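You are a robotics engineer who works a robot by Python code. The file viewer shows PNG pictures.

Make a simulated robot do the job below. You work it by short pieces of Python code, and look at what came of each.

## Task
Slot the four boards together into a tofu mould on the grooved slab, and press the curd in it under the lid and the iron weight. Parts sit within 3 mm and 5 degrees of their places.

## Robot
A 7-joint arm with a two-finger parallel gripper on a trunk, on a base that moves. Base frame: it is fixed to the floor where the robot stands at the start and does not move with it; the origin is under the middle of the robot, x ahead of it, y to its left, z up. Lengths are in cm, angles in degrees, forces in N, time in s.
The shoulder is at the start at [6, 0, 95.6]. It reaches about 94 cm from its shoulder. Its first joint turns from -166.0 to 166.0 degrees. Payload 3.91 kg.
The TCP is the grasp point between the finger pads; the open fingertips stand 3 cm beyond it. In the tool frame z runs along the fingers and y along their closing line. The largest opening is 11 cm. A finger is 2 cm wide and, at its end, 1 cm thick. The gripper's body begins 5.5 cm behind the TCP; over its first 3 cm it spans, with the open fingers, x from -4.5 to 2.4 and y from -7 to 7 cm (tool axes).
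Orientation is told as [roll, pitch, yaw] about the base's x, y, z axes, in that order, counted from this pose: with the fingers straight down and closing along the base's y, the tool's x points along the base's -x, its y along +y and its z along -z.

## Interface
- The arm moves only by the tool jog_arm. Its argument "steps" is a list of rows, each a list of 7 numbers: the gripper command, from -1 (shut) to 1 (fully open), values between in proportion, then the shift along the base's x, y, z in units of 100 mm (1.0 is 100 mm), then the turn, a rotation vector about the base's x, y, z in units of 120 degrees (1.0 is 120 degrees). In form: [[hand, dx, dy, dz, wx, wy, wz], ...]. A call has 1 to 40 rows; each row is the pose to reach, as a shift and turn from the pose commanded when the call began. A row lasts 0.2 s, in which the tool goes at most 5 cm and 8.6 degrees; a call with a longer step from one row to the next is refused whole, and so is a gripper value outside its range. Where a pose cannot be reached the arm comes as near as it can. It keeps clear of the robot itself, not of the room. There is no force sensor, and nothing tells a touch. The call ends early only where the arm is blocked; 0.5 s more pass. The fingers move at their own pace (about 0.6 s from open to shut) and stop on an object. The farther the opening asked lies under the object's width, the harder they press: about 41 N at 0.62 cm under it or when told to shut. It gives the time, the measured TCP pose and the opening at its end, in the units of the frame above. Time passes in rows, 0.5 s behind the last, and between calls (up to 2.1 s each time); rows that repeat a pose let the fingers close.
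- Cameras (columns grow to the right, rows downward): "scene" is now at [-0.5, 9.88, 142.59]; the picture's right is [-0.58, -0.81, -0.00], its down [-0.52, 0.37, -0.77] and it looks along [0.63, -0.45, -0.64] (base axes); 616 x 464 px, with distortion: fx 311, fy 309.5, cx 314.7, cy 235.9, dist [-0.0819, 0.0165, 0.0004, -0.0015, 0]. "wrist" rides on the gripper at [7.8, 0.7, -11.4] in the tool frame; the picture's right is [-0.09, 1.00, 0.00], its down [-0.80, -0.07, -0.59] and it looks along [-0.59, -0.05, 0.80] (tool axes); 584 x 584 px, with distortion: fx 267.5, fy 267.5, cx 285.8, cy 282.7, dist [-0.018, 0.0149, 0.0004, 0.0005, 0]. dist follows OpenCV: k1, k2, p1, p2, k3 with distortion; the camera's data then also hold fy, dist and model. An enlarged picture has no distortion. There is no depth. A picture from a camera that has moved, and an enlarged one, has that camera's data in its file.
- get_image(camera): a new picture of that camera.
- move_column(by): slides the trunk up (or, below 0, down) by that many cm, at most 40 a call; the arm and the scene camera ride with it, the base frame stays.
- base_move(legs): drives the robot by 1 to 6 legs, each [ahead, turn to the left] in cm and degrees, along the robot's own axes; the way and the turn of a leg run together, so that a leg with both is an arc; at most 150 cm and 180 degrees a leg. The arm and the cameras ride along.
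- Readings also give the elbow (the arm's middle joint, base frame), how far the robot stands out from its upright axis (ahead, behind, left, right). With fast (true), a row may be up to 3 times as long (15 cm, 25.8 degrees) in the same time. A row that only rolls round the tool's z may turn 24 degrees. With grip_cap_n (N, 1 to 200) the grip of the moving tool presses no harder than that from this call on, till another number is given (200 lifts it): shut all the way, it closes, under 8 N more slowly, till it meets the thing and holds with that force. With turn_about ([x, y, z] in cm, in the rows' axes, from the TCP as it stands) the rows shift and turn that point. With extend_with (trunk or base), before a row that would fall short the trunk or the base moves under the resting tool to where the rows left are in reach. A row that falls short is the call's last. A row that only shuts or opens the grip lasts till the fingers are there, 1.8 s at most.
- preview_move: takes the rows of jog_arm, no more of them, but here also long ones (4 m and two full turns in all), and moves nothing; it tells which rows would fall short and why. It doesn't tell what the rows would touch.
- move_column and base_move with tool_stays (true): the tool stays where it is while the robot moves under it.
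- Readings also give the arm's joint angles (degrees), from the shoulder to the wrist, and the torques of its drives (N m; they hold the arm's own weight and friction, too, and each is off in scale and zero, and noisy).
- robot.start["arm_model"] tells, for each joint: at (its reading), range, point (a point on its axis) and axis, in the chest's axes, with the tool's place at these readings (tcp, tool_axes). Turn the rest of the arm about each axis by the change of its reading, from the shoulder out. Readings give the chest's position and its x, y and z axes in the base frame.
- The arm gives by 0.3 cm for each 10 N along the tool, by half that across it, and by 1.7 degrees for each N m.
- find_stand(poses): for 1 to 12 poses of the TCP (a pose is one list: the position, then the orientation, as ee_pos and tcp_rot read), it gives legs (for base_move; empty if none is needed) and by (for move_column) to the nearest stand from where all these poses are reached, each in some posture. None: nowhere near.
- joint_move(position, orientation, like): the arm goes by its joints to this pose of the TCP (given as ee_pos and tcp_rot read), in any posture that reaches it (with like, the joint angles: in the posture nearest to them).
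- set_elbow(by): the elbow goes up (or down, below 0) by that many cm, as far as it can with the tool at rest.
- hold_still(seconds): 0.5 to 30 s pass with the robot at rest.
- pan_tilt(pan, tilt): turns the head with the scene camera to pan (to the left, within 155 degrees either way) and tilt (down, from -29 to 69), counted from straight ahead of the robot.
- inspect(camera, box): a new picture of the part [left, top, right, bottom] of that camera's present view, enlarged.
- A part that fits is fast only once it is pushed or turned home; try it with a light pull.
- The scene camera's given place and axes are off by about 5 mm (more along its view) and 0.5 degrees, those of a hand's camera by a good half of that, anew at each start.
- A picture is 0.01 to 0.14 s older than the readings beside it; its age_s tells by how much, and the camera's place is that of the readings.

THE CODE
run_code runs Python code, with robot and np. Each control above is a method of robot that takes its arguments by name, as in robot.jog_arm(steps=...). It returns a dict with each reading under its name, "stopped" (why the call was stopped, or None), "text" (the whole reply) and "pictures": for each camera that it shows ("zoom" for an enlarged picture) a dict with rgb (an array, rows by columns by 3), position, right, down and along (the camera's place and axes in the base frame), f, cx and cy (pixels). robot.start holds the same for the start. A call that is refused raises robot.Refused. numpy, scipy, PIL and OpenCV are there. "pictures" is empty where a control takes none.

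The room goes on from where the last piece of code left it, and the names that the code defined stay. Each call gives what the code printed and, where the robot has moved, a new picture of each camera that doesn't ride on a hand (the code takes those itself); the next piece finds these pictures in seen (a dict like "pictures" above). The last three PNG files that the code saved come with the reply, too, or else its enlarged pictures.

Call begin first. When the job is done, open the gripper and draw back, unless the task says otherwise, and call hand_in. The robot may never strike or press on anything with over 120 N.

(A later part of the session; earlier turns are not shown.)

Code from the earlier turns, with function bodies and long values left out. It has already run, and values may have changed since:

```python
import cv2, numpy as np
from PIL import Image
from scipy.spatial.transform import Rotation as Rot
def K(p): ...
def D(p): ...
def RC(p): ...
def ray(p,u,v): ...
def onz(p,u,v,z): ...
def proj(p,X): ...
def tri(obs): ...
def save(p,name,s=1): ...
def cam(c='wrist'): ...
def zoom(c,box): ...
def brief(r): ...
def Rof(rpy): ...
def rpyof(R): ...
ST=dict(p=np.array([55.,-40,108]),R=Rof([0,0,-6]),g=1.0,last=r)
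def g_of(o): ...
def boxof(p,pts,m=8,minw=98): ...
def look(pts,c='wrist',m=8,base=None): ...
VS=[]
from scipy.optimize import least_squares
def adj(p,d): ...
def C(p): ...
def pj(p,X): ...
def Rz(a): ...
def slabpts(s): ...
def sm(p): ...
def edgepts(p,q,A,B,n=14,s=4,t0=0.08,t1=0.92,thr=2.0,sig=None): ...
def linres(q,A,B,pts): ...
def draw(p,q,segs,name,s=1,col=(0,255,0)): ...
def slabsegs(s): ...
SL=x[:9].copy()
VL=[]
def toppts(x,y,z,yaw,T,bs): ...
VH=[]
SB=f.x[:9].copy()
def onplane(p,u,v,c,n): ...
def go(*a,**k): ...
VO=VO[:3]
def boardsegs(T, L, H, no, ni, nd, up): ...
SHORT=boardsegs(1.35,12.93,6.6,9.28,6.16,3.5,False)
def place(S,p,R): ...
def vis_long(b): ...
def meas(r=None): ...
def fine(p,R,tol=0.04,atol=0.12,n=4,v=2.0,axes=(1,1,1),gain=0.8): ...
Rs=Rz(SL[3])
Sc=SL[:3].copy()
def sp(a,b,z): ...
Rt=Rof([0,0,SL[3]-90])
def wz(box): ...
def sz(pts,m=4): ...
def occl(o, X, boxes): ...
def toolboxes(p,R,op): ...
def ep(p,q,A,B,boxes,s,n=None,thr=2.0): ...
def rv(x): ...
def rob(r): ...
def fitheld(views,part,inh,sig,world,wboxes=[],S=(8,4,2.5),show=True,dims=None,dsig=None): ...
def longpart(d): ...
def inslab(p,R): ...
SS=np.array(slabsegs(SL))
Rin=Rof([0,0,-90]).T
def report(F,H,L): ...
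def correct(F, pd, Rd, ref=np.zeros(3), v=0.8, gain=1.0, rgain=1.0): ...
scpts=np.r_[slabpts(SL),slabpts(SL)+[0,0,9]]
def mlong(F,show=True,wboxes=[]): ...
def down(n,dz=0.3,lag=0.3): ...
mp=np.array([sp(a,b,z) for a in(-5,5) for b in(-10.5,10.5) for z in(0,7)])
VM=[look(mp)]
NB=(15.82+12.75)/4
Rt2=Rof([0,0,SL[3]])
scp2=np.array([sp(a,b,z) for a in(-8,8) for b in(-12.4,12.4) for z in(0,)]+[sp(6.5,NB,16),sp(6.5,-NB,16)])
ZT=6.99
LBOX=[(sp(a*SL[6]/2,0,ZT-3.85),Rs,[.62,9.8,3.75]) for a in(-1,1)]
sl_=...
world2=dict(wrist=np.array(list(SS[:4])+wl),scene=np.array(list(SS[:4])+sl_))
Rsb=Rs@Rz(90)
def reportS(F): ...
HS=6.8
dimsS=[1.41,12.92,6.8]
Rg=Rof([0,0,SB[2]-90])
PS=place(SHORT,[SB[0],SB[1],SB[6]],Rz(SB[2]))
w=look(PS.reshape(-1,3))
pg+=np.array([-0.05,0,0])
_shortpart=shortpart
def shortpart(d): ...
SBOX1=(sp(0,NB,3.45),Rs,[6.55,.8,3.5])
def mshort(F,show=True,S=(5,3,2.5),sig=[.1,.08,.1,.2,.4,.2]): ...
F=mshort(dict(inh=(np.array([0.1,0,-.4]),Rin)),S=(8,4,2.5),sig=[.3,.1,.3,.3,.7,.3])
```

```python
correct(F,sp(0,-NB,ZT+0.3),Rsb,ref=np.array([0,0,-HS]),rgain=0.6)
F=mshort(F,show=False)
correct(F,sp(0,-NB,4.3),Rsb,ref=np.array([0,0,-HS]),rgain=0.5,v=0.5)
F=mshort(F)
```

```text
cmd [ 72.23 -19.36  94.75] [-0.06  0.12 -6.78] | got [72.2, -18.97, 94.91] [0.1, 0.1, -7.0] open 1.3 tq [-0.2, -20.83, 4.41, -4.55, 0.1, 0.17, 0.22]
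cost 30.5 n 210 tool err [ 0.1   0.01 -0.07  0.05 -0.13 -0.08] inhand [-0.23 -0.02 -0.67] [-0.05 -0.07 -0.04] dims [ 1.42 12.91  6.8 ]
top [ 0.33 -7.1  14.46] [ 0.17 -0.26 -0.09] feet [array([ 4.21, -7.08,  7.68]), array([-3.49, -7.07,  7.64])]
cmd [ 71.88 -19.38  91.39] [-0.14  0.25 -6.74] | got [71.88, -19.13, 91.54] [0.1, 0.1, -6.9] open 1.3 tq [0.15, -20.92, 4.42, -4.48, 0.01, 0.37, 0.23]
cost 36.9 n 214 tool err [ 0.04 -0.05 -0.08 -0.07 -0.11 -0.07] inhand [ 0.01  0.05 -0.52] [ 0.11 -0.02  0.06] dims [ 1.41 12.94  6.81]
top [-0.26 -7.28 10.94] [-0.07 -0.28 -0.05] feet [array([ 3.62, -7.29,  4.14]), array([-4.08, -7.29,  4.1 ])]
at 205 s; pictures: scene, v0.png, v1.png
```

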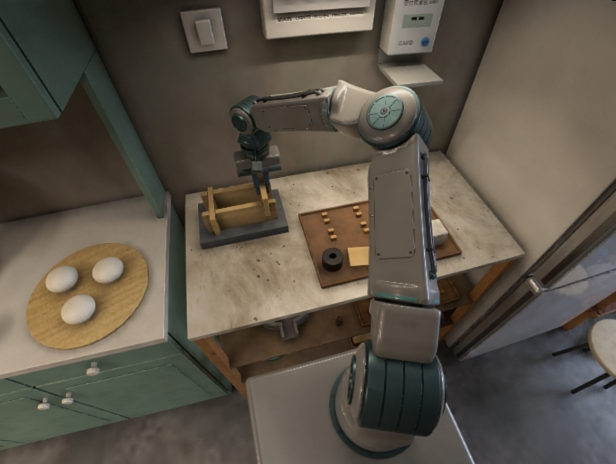

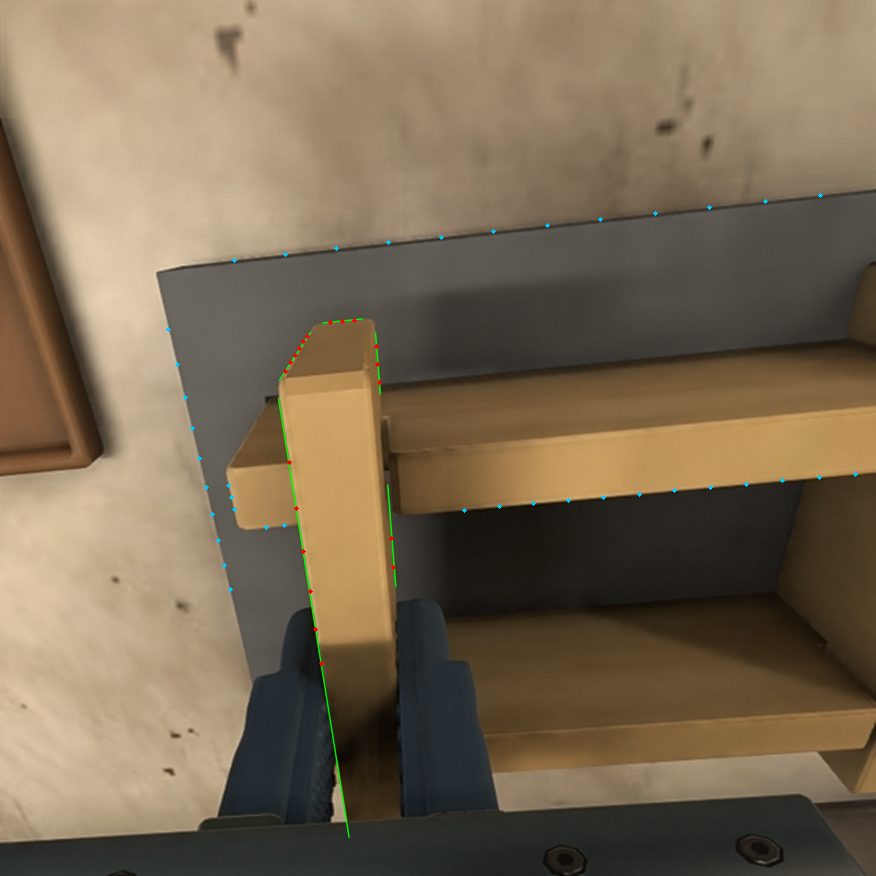

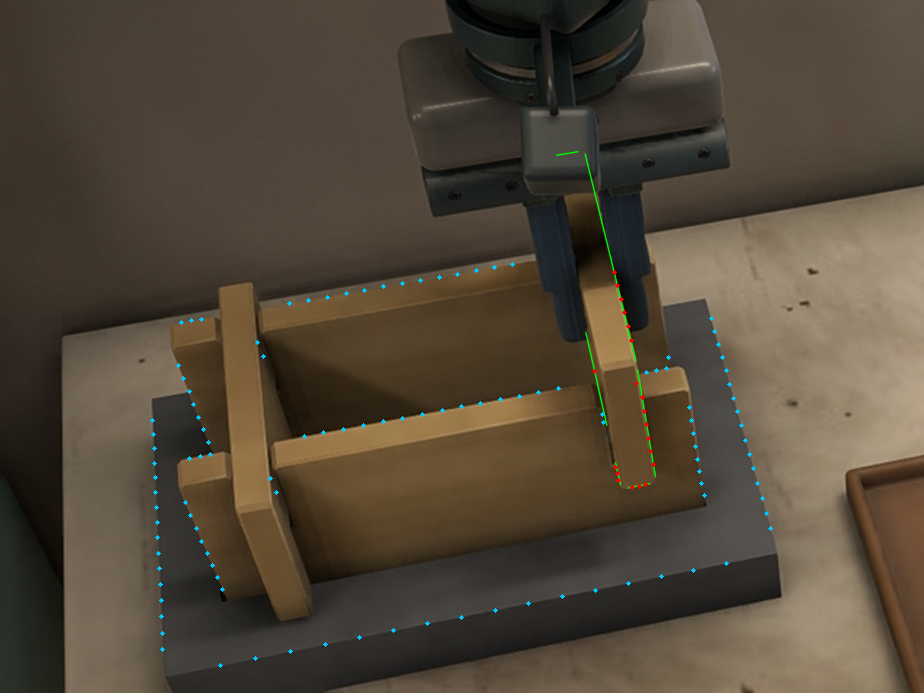

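```python
go(ST['p']+Rs@[0.2,0.12,0],hold=3)
F['inh']=(np.array([0.08,0.08,-0.45]),F['inh'][1])
F=mshort(F,sig=[.05,.08,.05,.2,.3,.2])
```

```text
cmd [ 72.09 -19.28  91.39] [-0.14  0.25 -6.74] | got [72.04, -19.43, 91.5] [0.1, 0.1, -7.0] open 1.3 tq [-0.12, -21.23, 4.53, -4.25, 0.11, 0.24, 0.24]
cost 35.4 n 218 tool err [ 0.05  0.09 -0.06 -0.08 -0.11 -0.07] inhand [ 0.12  0.2  -0.45] [ 0.   -0.01  0.01] dims [ 1.41 12.93  6.78]
top [-0.19 -7.28 10.85] [-0.08 -0.3  -0.17] feet [array([ 3.69, -7.3 ,  4.09]), array([-4.01, -7.28,  4.05])]
at 206 s; pictures: scene, v0.png, v1.png
```

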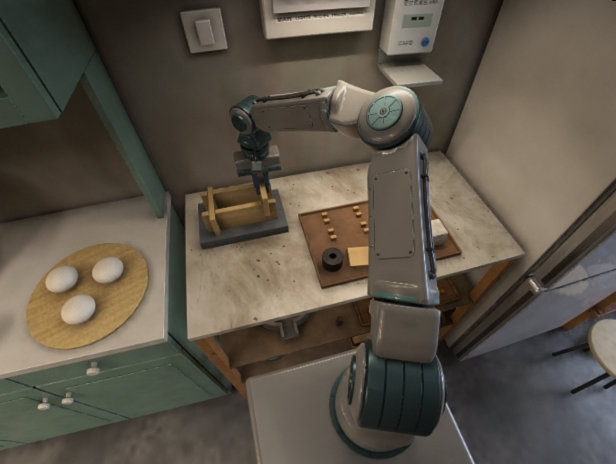

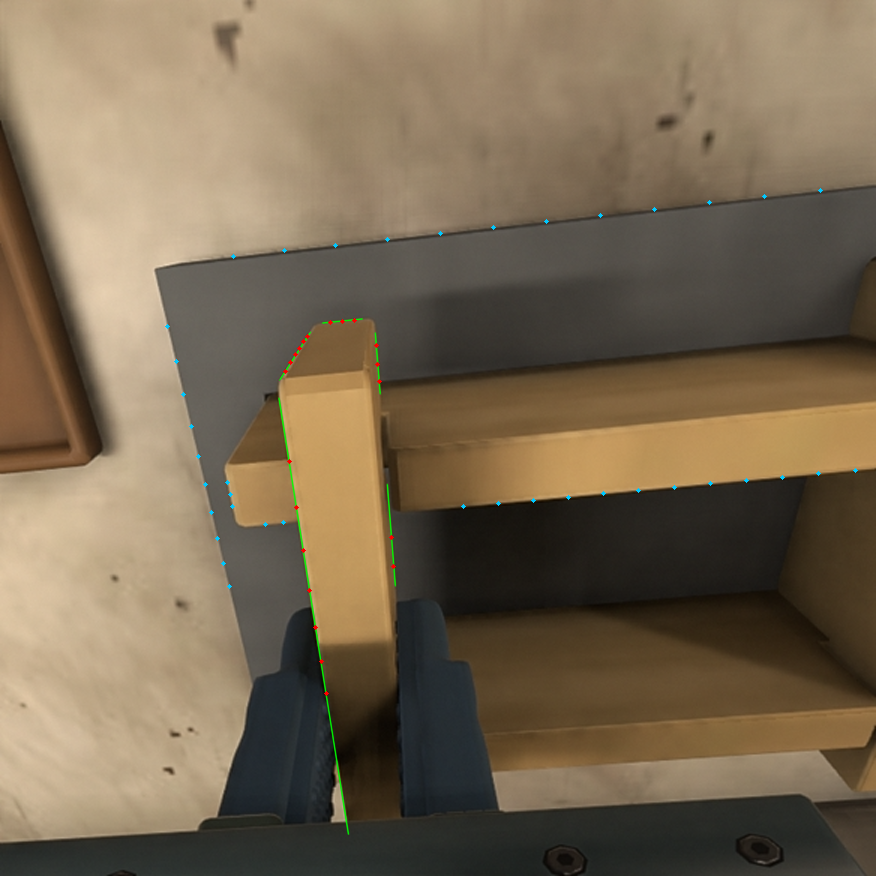

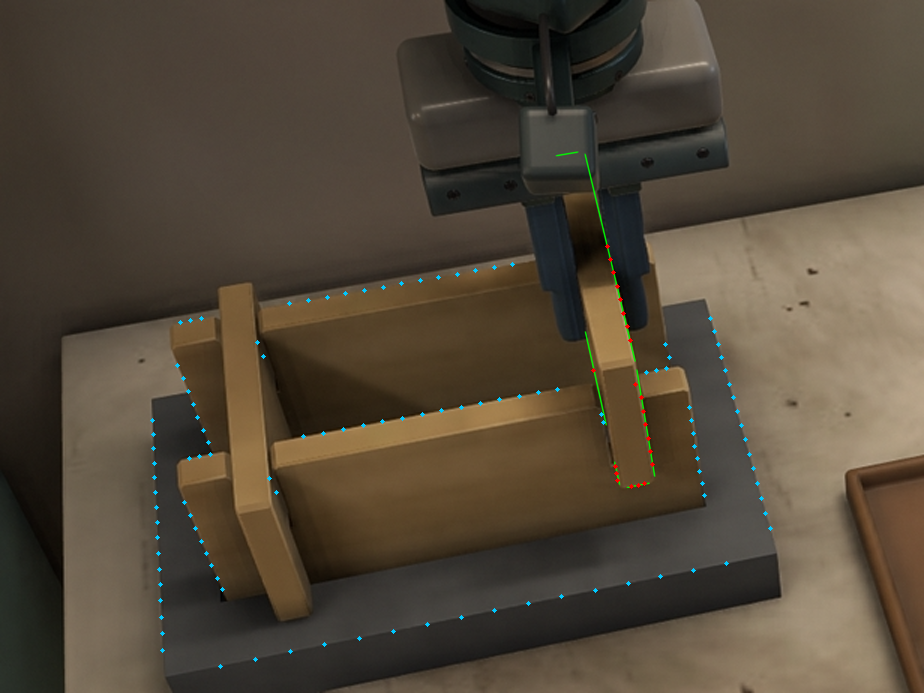

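```python
go(ST['p']+Rs@[0.13,0.11,-0.15],hold=3)
F=mshort(F,sig=[.05,.08,.05,.2,.3,.2])
```

```text
cmd [ 72.24 -19.19  91.24] [-0.14  0.25 -6.74] | got [72.05, -19.22, 91.32] [0.0, 0.1, -6.9] open 1.3 tq [-0.4, -21.31, 4.64, -4.0, 0.19, 0.07, 0.23]
cost 29.6 n 205 tool err [-0.04 -0.    0.02 -0.07 -0.01 -0.13] inhand [ 0.19  0.2  -0.45] [-0.07  0.25  0.07] dims [ 1.41 12.94  6.81]
top [-0.34 -7.17 10.75] [-0.1   0.05 -0.18] feet [array([ 3.5 , -7.19,  3.94]), array([-4.2 , -7.17,  3.94])]
at 207 s; pictures: scene, v0.png, v1.png
```

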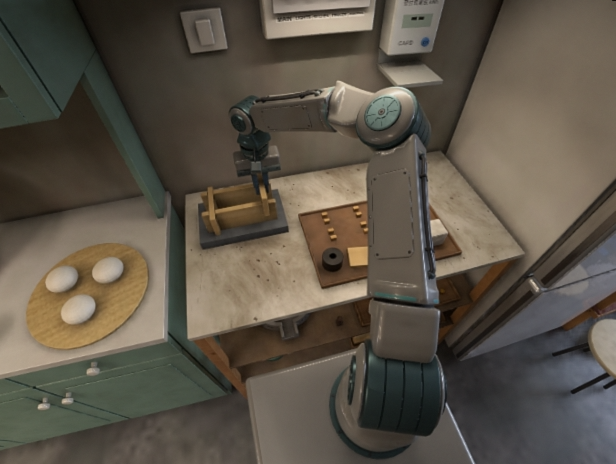

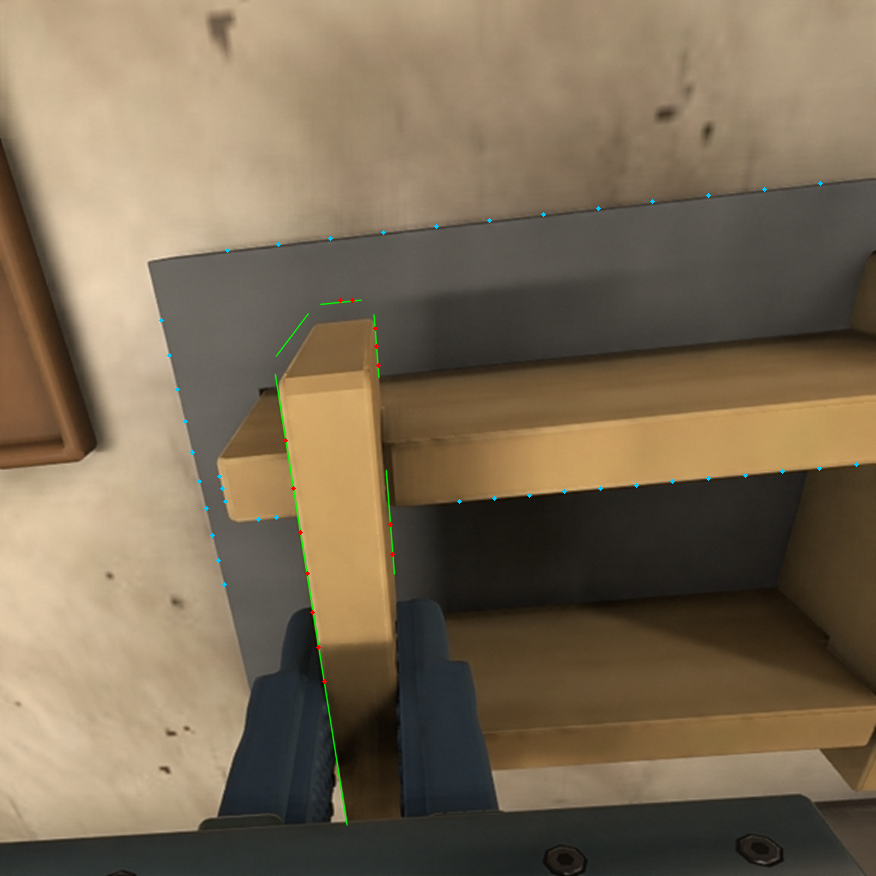

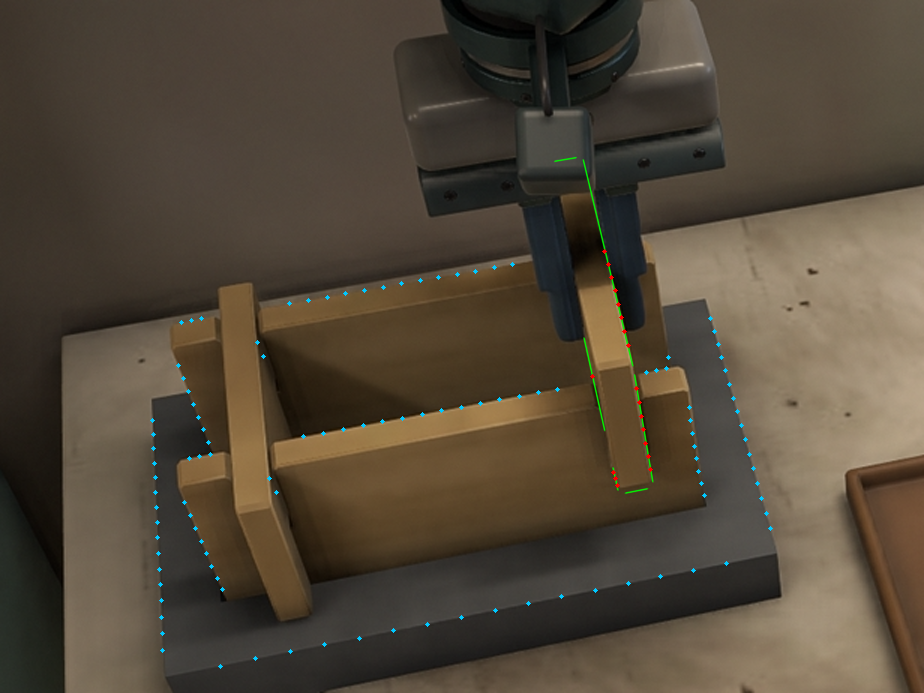

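```python
allv=VS+VL+VH+VO
tc=np.array([(p['position']-p['tcp'][0])@Rof(p['tcp'][1]) for p in allv]);print(np.median(tc,0),tc.std(0))
TCp=np.median(tc,0);TCR=Rot.from_matrix([Rof(p['tcp'][1]).T@RC(p) for p in allv]).mean().as_matrix()
def toolof(v):
    U,_,Vt=np.linalg.svd(RC(v));R=U@Vt@TCR.T;return np.array(v['position'])-R@TCp,R
_fit=fitheld
def fitheld(views,*a,**k):
    global meas
    m=meas;meas=lambda r=None:toolof(views[0])
    try: return _fit(views,*a,**k)
    finally: meas=m
F['inh']=(np.array([0.0,0.05,-0.45]),Rin)
F=mshort(F,S=(8,4,2.5),sig=[.2,.1,.1,.2,.3,.2])
```

```text
[  7.84   0.67 -11.44] [0.1  0.11 0.07]
cost 29.9 n 212 tool err [-0.04 -0.    0.02 -0.07 -0.01 -0.13] inhand [-0.08  0.01 -0.44] [ 0.09 -0.22  0.04] dims [ 1.41 12.92  6.79]
top [-0.02 -7.18 10.72] [-0.05 -0.14 -0.14] feet [array([ 3.85, -7.19,  3.94]), array([-3.85, -7.17,  3.92])]
at 207 s; pictures: v0.png, v1.png
```

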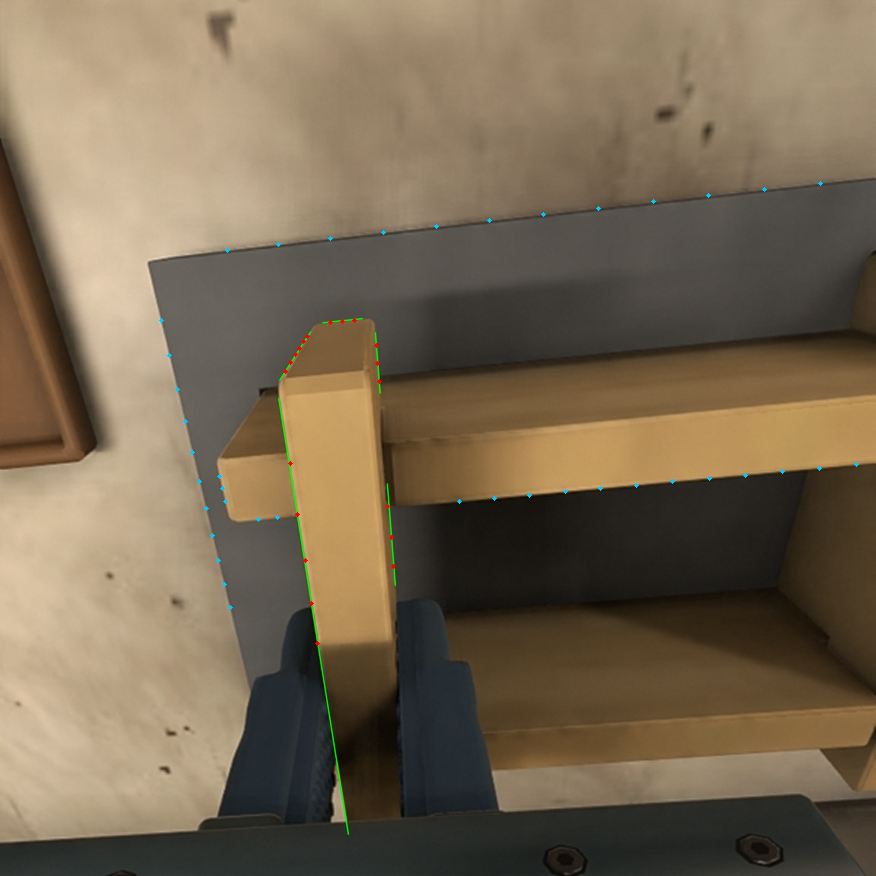

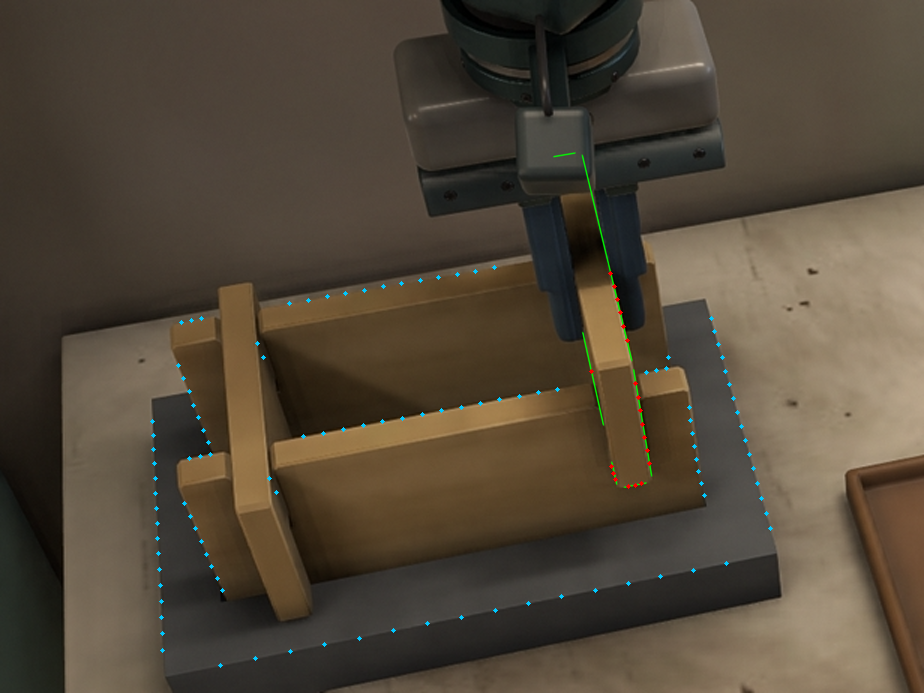

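```python
down(14,0.31,lag=0.33)
F=mshort(F)
```

```text
z 90.99 lag 0.06 [-0.14  0.27] [0.1, 0.1, -6.9] [-0.56, -20.7, 4.41, -4.06, 0.05, 0.04, 0.25]
z 90.83 lag 0.21 [-0.11  0.02] [0.1, 0.2, -6.9] [-0.47, -21.32, 4.56, -4.14, 0.09, 0.1, 0.26]
z 90.41 lag 0.10 [-0.03  0.06] [0.1, 0.1, -6.9] [-0.51, -20.97, 4.58, -4.14, 0.19, 0.19, 0.23]
z 90.02 lag 0.02 [-0.14  0.09] [0.1, 0.1, -7.0] [-0.93, -20.43, 4.36, -4.37, 0.15, 0.14, 0.2]
z 89.78 lag 0.09 [-0.08  0.21] [0.1, 0.1, -6.9] [-0.97, -20.61, 4.44, -4.34, 0.2, 0.19, 0.18]
z 89.49 lag 0.11 [0.03 0.2 ] [0.1, 0.1, -7.0] [-0.63, -21.29, 4.61, -3.96, 0.12, 0.01, 0.21]
z 89.18 lag 0.11 [-0.04  0.23] [0.1, 0.1, -6.9] [-0.38, -21.3, 4.54, -4.05, 0.11, 0.03, 0.23]
z 88.74 lag -0.02 [-0.15  0.21] [0.1, 0.1, -6.9] [-0.44, -21.52, 4.72, -3.87, 0.12, 0.06, 0.23]
z 88.56 lag 0.11 [-0.2   0.08] [0.1, 0.1, -6.9] [0.05, -21.1, 4.69, -4.01, 0.11, 0.17, 0.2]
z 88.31 lag 0.17 [-0.09  0.1 ] [0.1, 0.1, -6.9] [-0.41, -21.57, 4.55, -3.91, 0.04, 0.1, 0.25]
z 87.96 lag 0.13 [-0.16  0.12] [0.1, 0.0, -7.0] [-0.49, -20.95, 4.5, -3.62, 0.19, 0.29, 0.23]
z 87.68 lag 0.16 [-0.11  0.11] [0.1, 0.1, -6.9] [-0.28, -21.04, 4.53, -4.02, 0.08, 0.13, 0.2]
z 87.43 lag 0.22 [-0.09  0.18] [0.1, 0.1, -7.0] [-0.21, -20.48, 4.18, -3.61, 0.03, -0.13, 0.25]
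z 87.43 lag 0.53 [-0.09  0.19] [0.1, 0.1, -7.0] [-0.79, -16.47, 2.71, -2.73, 0.09, -0.22, 0.24]
cost 16.0 n 199 tool err [ 0.01  0.01  0.11 -0.01  0.07  0.02] inhand [-0.08  0.   -0.41] [ 0.03 -0.28 -0.02] dims [ 1.42 12.92  6.8 ]
top [-0.06 -7.15  6.85] [-0.08 -0.42 -0.08] feet [array([ 3.84, -7.17,  0.08]), array([-3.86, -7.16,  0.02])]
at 214 s; pictures: scene, v0.png, v1.png
```

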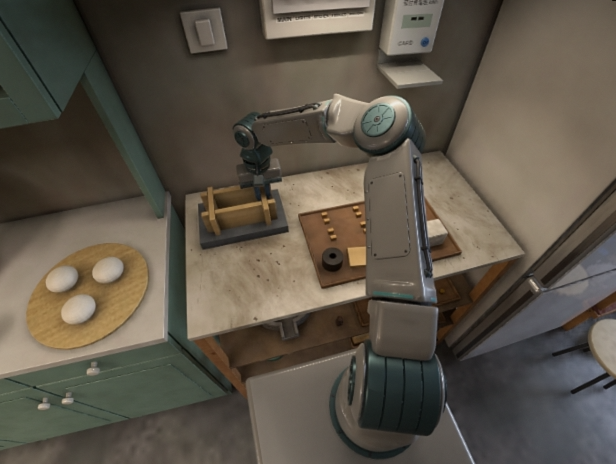

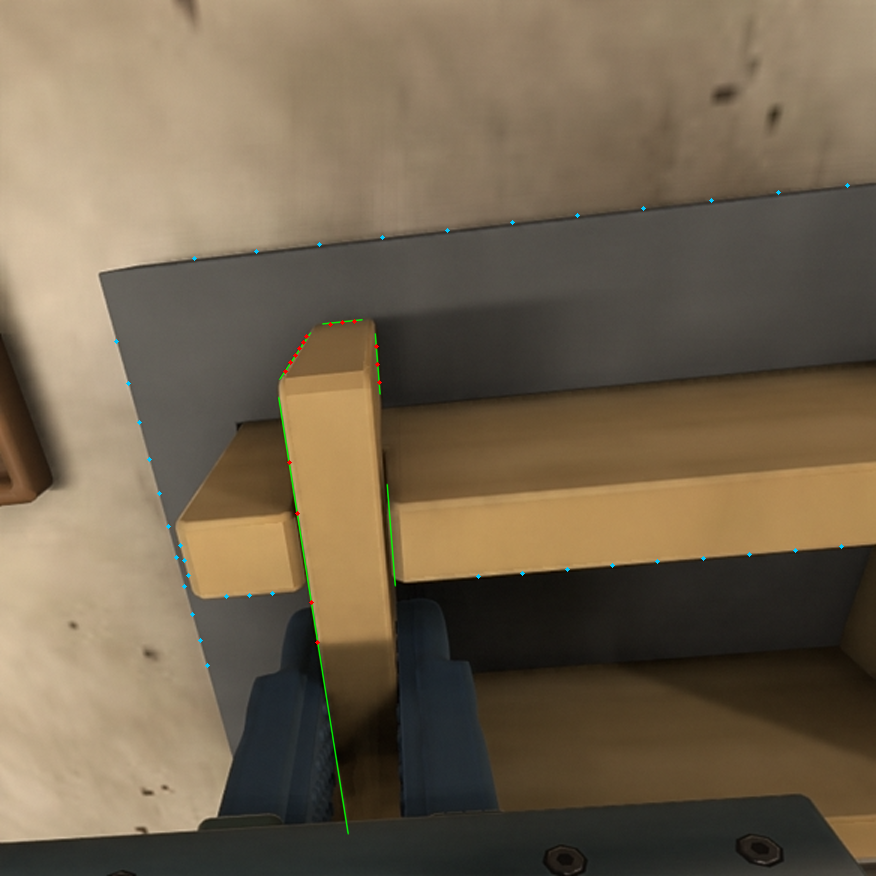

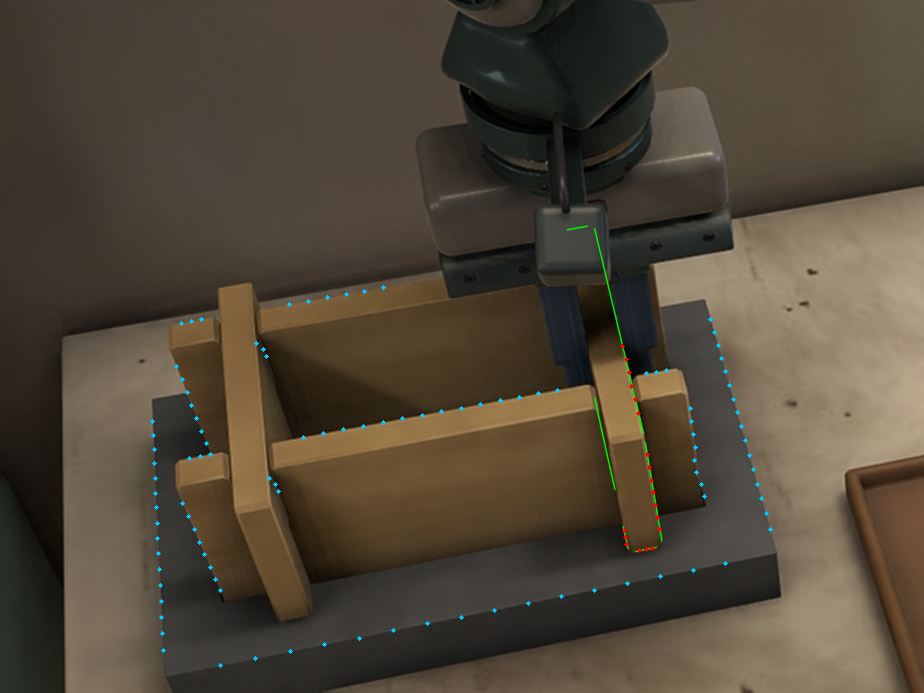

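```python
go(ST['p']+[0,0,0.4],hold=2,quiet=True)
go(g=g_of(2.4),hold=3,quiet=True);go(g=g_of(3.6),hold=2)
go(ST['p']+[0,0,12],v=2)
go(sp(0,-2,19),R=Rt,g=g_of(8.5),hold=3);VM.append(look(mp));save(VM[-1],'m.png',1.3)
CU=np.array([46.19,-56.84,84.0]);cy=-7.2
go([CU[0],CU[1],100],[0,0,cy-90])
go([CU[0],CU[1],91],[0,0,cy-90],v=2,hold=3)
cpts=np.array([CU+Rz(cy)@[a,b,z] for a in(-3,3) for b in(-6.2,6.2) for z in(0,-5.4)])
wc=look(cpts,m=25);save(wc,'a.png',1.5);zc=sz(cpts,m=10);save(zc,'b.png',1.5)
```

```text
cmd [ 72.24 -19.19  87.3 ] [-0.14  0.25 -6.74] | got [72.18, -18.99, 87.41] [0.1, 0.1, -7.0] open 3.62 tq [-0.23, -21.06, 4.48, -4.02, 0.1, 0.17, 0.22]
cmd [ 72.24 -19.19  99.3 ] [-0.14  0.25 -6.74] | got [71.97, -19.04, 99.41] [0.1, 0.1, -7.0] open 3.62 tq [-0.08, -20.18, 4.22, -4.4, 0.09, 0.06, 0.23]
cmd [ 72.81 -13.91 100.05] [  0.     0.   -96.85] | got [72.53, -13.73, 100.05] [0.0, -0.3, -96.8] open 8.49 tq [0.07, -20.63, 3.02, -5.37, 0.03, 0.14, 0.19]
cmd [ 46.19 -56.84 100.  ] [  0.    0.  -97.2] | got [46.08, -56.74, 100.05] [0.1, 0.0, -97.3] open 8.49 tq [-0.81, -14.26, 2.21, -5.33, 0.07, 0.17, 0.25]
cmd [ 46.19 -56.84  91.  ] [  0.    0.  -97.2] | got [46.15, -56.73, 91.12] [0.1, -0.1, -97.4] open 8.49 tq [-0.12, -16.19, 2.53, -4.73, 0.09, 0.22, 0.2]
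at 228 s; pictures: scene, m.png, a.png, b.png
```

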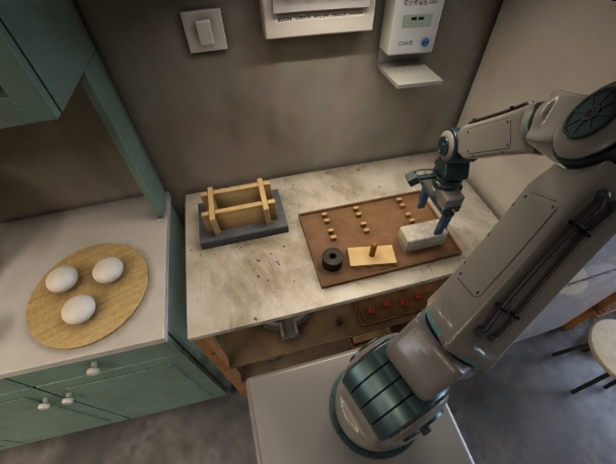

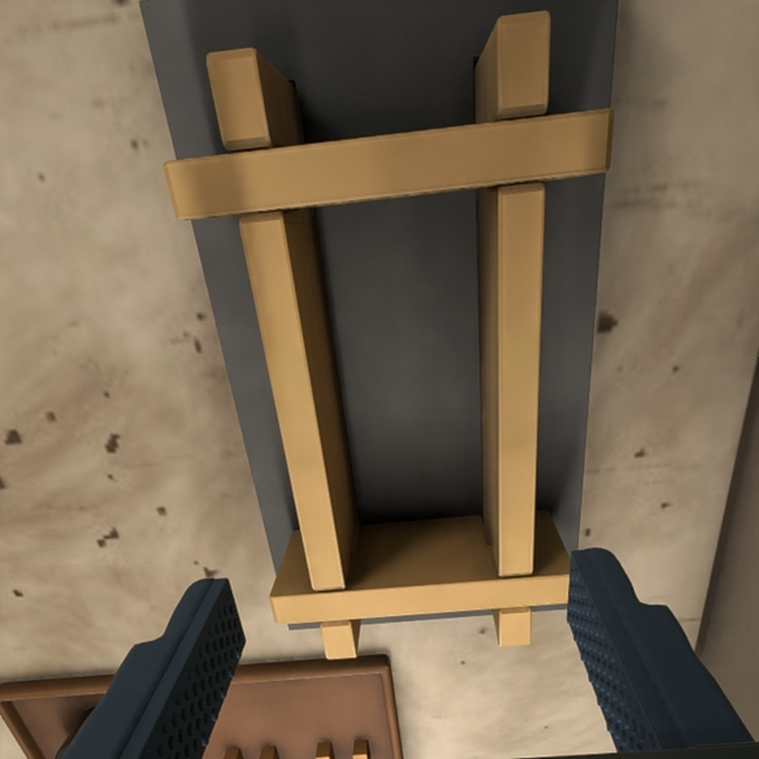

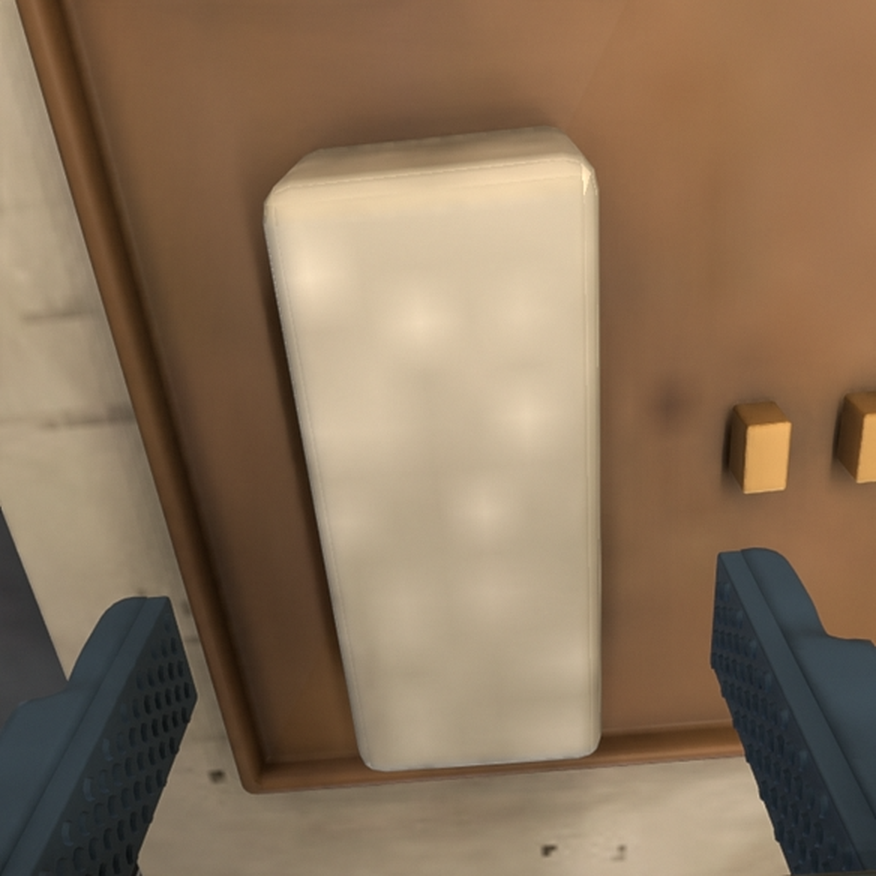

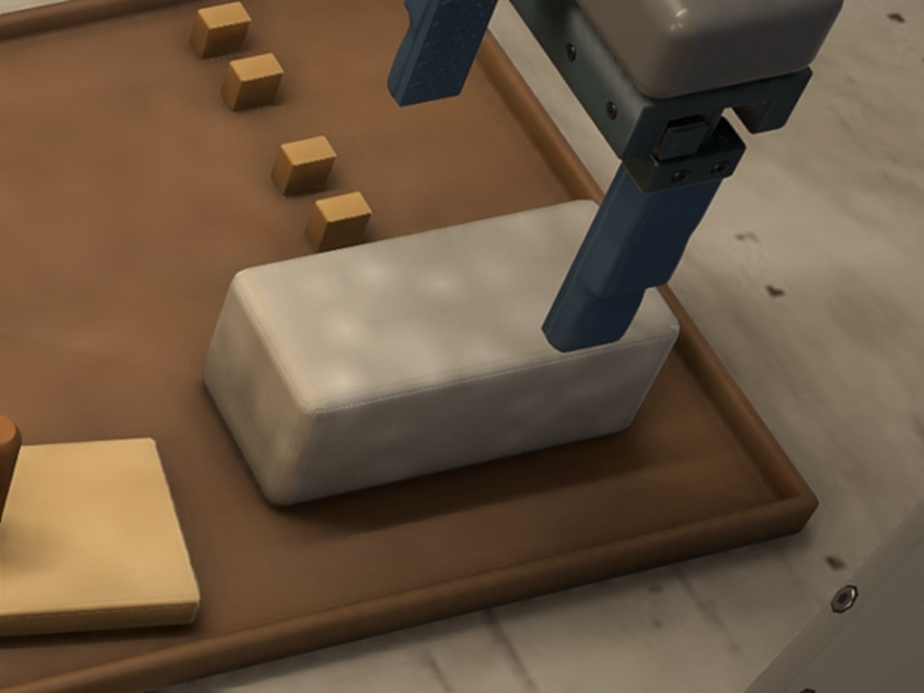

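```python
def rbox_sil(o,c,R,h,r,ids=None):
    hi=np.array(h)-r;ol=(o-c)@R;S=[];I=[]
    for k in range(3):
        i,j=(k+1)%3,(k+2)%3
        for si in(-1,1):
            for sj in(-1,1):
                m=np.zeros(3);m[i]=si*hi[i];m[j]=sj*hi[j];d=ol-m;d[k]=0
                n=np.zeros(3);n[i]=-d[j];n[j]=d[i];n/=np.linalg.norm(n)
                if n[i]*si+n[j]*sj<0:n=-n
                sil=n[i]*si>0 and n[j]*sj>0
                if (ids is None and sil) or (ids is not None and (k,si,sj) in ids):
                    e=np.zeros(3);e[k]=hi[k]*.92;S.append([m+r*n-e,m+r*n+e]);I.append((k,si,sj))
    return place(np.array(S),c,R),I
def fitbox(views,x0,sig,S=(12,6,3),wb=[],show=(0,1),extra=None):
    # x: centre xyz, rotvec(3), size(3), radius
    nv=len(views);x0=np.r_[x0,np.zeros(6*nv)];x=x0.copy();sg=np.r_[sig,np.concatenate([[.06]*3+[.1]*3 if v['c']=='wrist' else [.15]*6 for v in views])]
    def un(x): return x[:3],rv(x[3:6]),x[6:9]/2,x[9],[adj(C(v),x[10+6*i:16+6*i]) for i,v in enumerate(views)]
    for s in S:
        c,R,h,r,Qs=un(x);M=[];IDS=[];MW=[]
        for i,v in enumerate(views):
            tb=toolboxes(*toolof(v),ST['last']['opening']) if v['c']=='wrist' else toolboxes(*meas(),ST['last']['opening'])
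            sgs,I=rbox_sil(Qs[i]['position'],c,R,h,r);IDS.append(I)
            for j,(A,B) in enumerate(sgs):
                pts=ep(v,Qs[i],A,B,tb+wb,s,thr=3)
                if len(pts):M.append((i,j,pts))
            if extra:
                for A,B in extra[v['c']]:
                    pts=ep(v,Qs[i],A,B,tb+wb+[(c,R,h+.1)],min(s,5))
                    if len(pts):MW.append((i,A,B,pts))
        def res(x):
            c,R,h,r,Qs=un(x);G=[rbox_sil(Qs[i]['position'],c,R,h,r,IDS[i])[0] for i in range(nv)]
            return np.concatenate([(x-x0)/sg]+[rob(linres(Qs[i],*G[i][j],pts)) for i,j,pts in M]+[rob(linres(Qs[i],A,B,pts)) for i,A,B,pts in MW])
        f=least_squares(res,x);x=f.x
    c,R,h,r,Qs=un(x);print('cost %.1f n %d'%(f.cost,len(f.fun)),x[:10])
    for i in show:
        im=draw(views[i],Qs[i],rbox_sil(Qs[i]['position'],c,R,h,r)[0],None,s=1.5)
        for ii,pts,col in [(m[0],m[2],(255,0,0)) for m in M]+[(m[0],m[3],(0,200,255)) for m in MW]:
            if ii==i:
                for u in pts: cv2.circle(im,tuple(int(round((a+.5)*1.5-.5)) for a in u),2,col,-1)
        Image.fromarray(im).save('v%d.png'%i)
    return x[:10]
cx=fitbox([wc,zc,VO[0],VO[4],VO[5]],[46.19,-56.84,81.4,0,0,-7.2,5.5,11.9,5.7,.45],[.5,.5,.3,.2,.2,2,.4,.4,.5,.15])
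print('top',cx[2]+cx[8]/2,'bottom',cx[2]-cx[8]/2)
q=C(wc);tp,tR=toolof(wc)
for u,v in[(169,597),(718,554),(197,697),(711,662)]:
    s=-1 if u<400 else 1
    print((onplane(q,u/1.5,v/1.5,tp+tR[:,1]*s*8.49/2,tR[:,1])-tp)@tR,(onplane(q,u/1.5,v/1.5,tp+tR[:,2]*3,tR[:,2])-tp)@tR)
```

```text
cost 16.7 n 224 [ 46.17 -56.83  81.34   0.02   0.24  -7.47   5.59  12.19   5.29   0.55]
top 83.98666027859974 bottom 78.69371355790088
[ 0.99 -4.24  2.95] [ 0.96 -4.26  3.  ]
[1.07 4.24 2.75] [0.95 4.3  3.  ]
[-0.87 -4.24  2.92] [-0.92 -4.28  3.  ]
[-0.81  4.24  2.73] [-0.98  4.31  3.  ]
at 228 s; pictures: v0.png, v1.png
```

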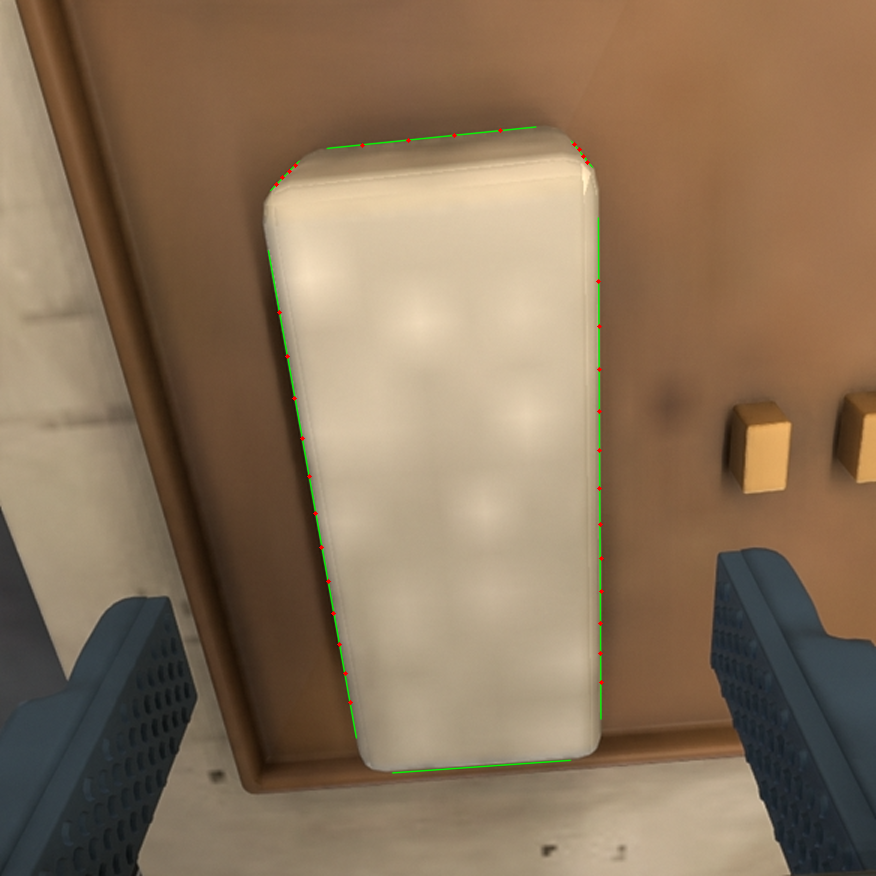

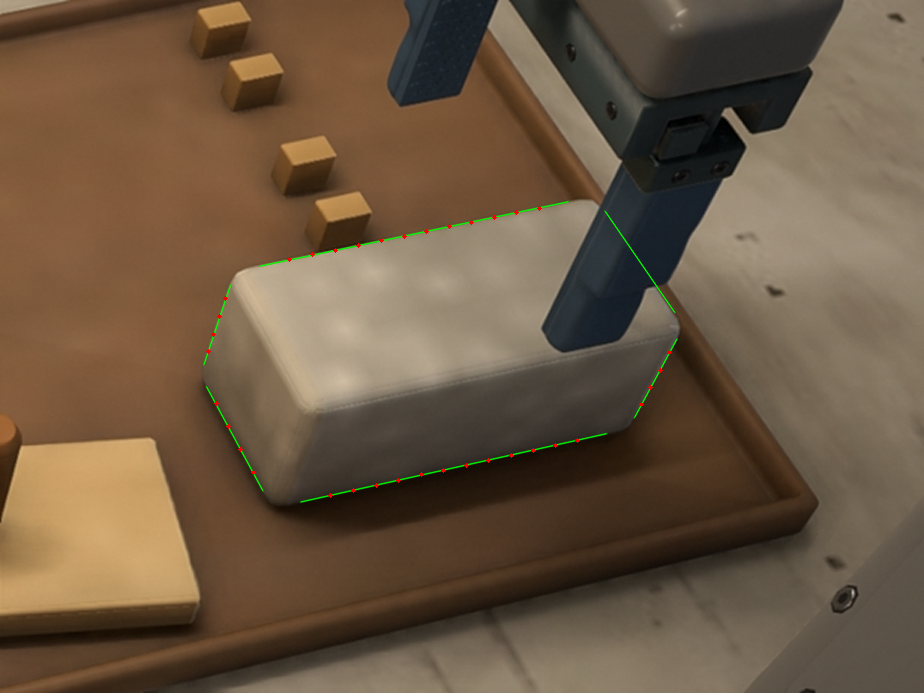

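```python
Rg=Rof([0,0,cx[5]-90]);pg=np.array([cx[0]+0.08,cx[1]-0.1,85.3])
go(pg+[0,0,2.5],R=Rg,g=g_of(7.2),v=1.5,quiet=True);go(pg,R=Rg,v=0.8,hold=3)
w0=wz([110,0,450,340]);print(toolof(w0)[0])
go(g=-1,hold=6,grip_cap_n=7);go(g=-1,hold=2)
w1=wz([110,0,450,340])
go(pg+[0,0,1.2],R=Rg,v=0.3,hold=4)
w2=wz([110,0,450,340]);robot.hold_still(seconds=2);w3=wz([110,0,450,340])
save(np.concatenate([w1['rgb'],w3['rgb']],1),'a.png');save(sz(cpts,m=10),'b.png')
```

```text
cmd [ 46.25 -56.93  85.3 ] [  0.     0.   -97.47] | got [46.25, -56.81, 85.47] [0.1, -0.1, -97.3] open 7.19 tq [-0.03, -17.35, 2.53, -4.07, 0.09, 0.15, 0.22]
[ 46.18 -56.91  85.53]
cmd [ 46.25 -56.93  85.3 ] [  0.     0.   -97.47] | got [46.28, -56.84, 85.45] [0.1, -0.1, -97.3] open 5.7 tq [0.02, -16.81, 2.44, -4.13, 0.11, 0.27, 0.19]
cmd [ 46.25 -56.93  85.3 ] [  0.     0.   -97.47] | got [46.28, -56.84, 85.45] [0.1, -0.1, -97.3] open 5.7 tq [0.05, -16.86, 2.45, -4.13, 0.11, 0.27, 0.2]
cmd [ 46.25 -56.93  86.5 ] [  0.     0.   -97.47] | got [46.06, -56.89, 86.65] [0.1, -0.1, -97.3] open 5.7 tq [-0.24, -17.97, 2.89, -4.9, 0.06, 0.12, 0.21]
at 238 s; pictures: scene, a.png, b.png
```

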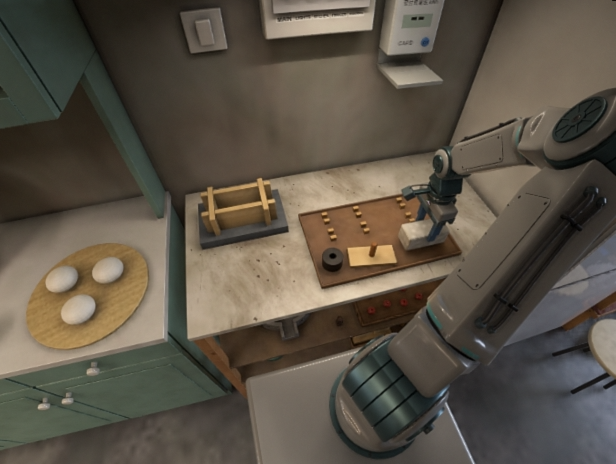

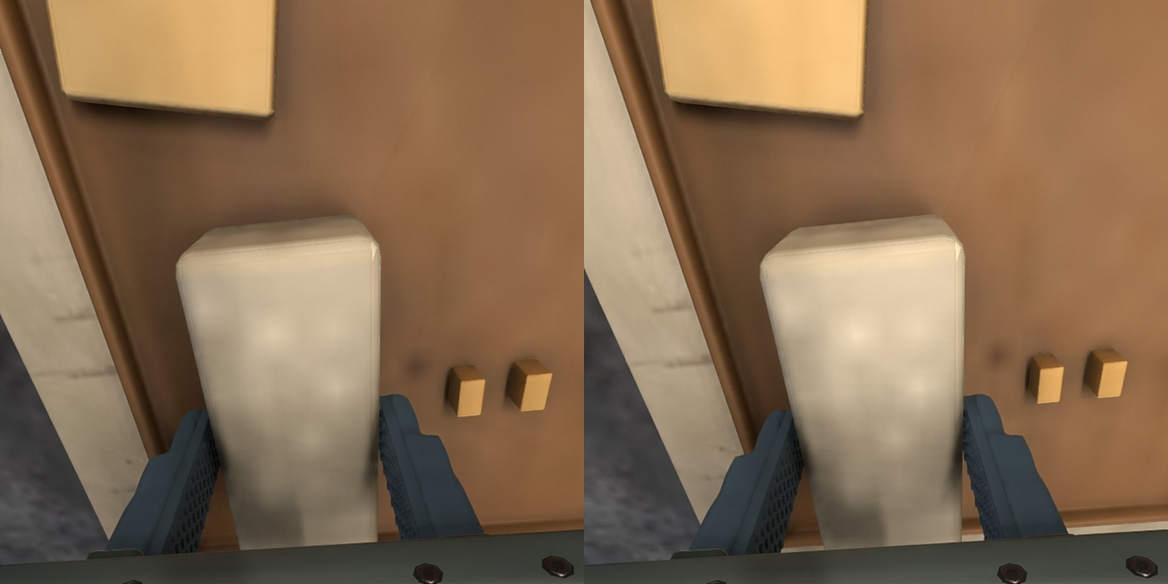

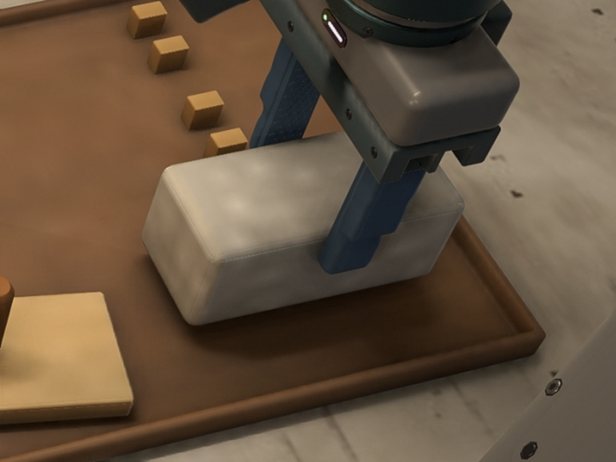

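```python
go(pg+[0,0,12.5],R=Rg,v=1.0,grip_cap_n=8)
go(sp(0.15,-0.05,16.8),R=Rt,v=1.5,hold=2)
go(sp(0.15,-0.05,ZT+6.8+0.8),R=Rt,v=0.6,hold=4)
SBOX=[(sp(0,s*NB,3.42),Rs,[6.4,.62,3.3]) for s in(-1,1)]
rimw=[];rims=[]
for s in(-1,1):
    rimw+=[(sp(s*(SL[6]/2+.705),-6,ZT-.12),sp(s*(SL[6]/2+.705),6,ZT-.12)),(sp(s*4.9,NB+.705,6.73),sp(s*6.2,NB+.705,6.73)),(sp(-2.9,NB+.705,6.73),sp(2.9,NB+.705,6.73)),(sp(s*SL[6]/2-.45,9.9,ZT-.2),sp(s*SL[6]/2+.45,9.9,ZT-.2)),(sp(s*6.46,NB-.45,6.65),sp(s*6.46,NB+.45,6.65))]
world3=dict(wrist=np.array(list(SS[:4])+rimw),scene=np.array(list(SS[:4])+[s for s in sl_ if abs(((s[0]-Sc)@Rs)[1])>8 and abs(((s[1]-Sc)@Rs)[1])>8]+[(sp(SL[6]/2+.705,-6,ZT-.12),sp(SL[6]/2+.705,6,ZT-.12))]))
def mbox(inh,size,r,sig=[.2,.2,.2,.5,1,.5],S=(10,5,3),wbox=[90,0,470,380]):
    w=wz(wbox);z=sz(scp2);tp,tR=toolof(w);c=tp+tR@inh;R=tR@Rin
    x=fitbox([w,z],np.r_[c,Rot.from_matrix(R).as_rotvec(degrees=True),size,r],np.r_[sig,.03,.03,.03,.03],S=S,wb=LBOX+SBOX,extra=world3)
    R=rv(x[3:6]);print('in slab',*inslab(x[:3],R),'bottom',x[2]-size[2]/2-Sc[2],'inhand',(x[:3]-tp)@tR,'tips',tp[2]-3-Sc[2])
    return dict(p=x[:3],R=R,tp=tp,tR=tR,inh=(x[:3]-tp)@tR)
tp,tR=toolof(w1);inhC=(cx[:3]-tp)@tR;inhC[1]=0;print(inhC)
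F=mbox(inhC,[5.62,12.19,5.29],.55)
```

```text
cmd [ 46.25 -56.93  97.8 ] [  0.     0.   -97.47] | got [46.02, -56.88, 97.89] [0.1, -0.1, -97.3] open 5.7 tq [-0.43, -15.29, 2.48, -6.18, 0.05, 0.09, 0.25]
cmd [ 73.19 -11.99  97.85] [  0.     0.   -96.85] | got [73.02, -11.78, 98.13] [0.0, -0.2, -96.7] open 5.7 tq [-0.05, -23.62, 3.43, -6.09, 0.1, 0.08, 0.21]
cmd [ 73.19 -11.99  95.64] [  0.     0.   -96.85] | got [73.0, -11.87, 95.72] [0.0, -0.2, -96.7] open 5.7 tq [-0.21, -23.68, 3.56, -6.23, 0.11, 0.14, 0.22]
[0.12 0.   4.18]
cost 24.4 n 225 [ 72.95 -11.86  91.47   0.01   0.33  -6.67   5.62  12.19   5.28   0.56]
in slab [-0.1   0.05 10.43] [-0.01  0.33  0.19] bottom 7.782897800722509 inhand [ 0.02 -0.04  4.16] tips 11.585375274651739
at 250 s; pictures: scene, v0.png, v1.png
```

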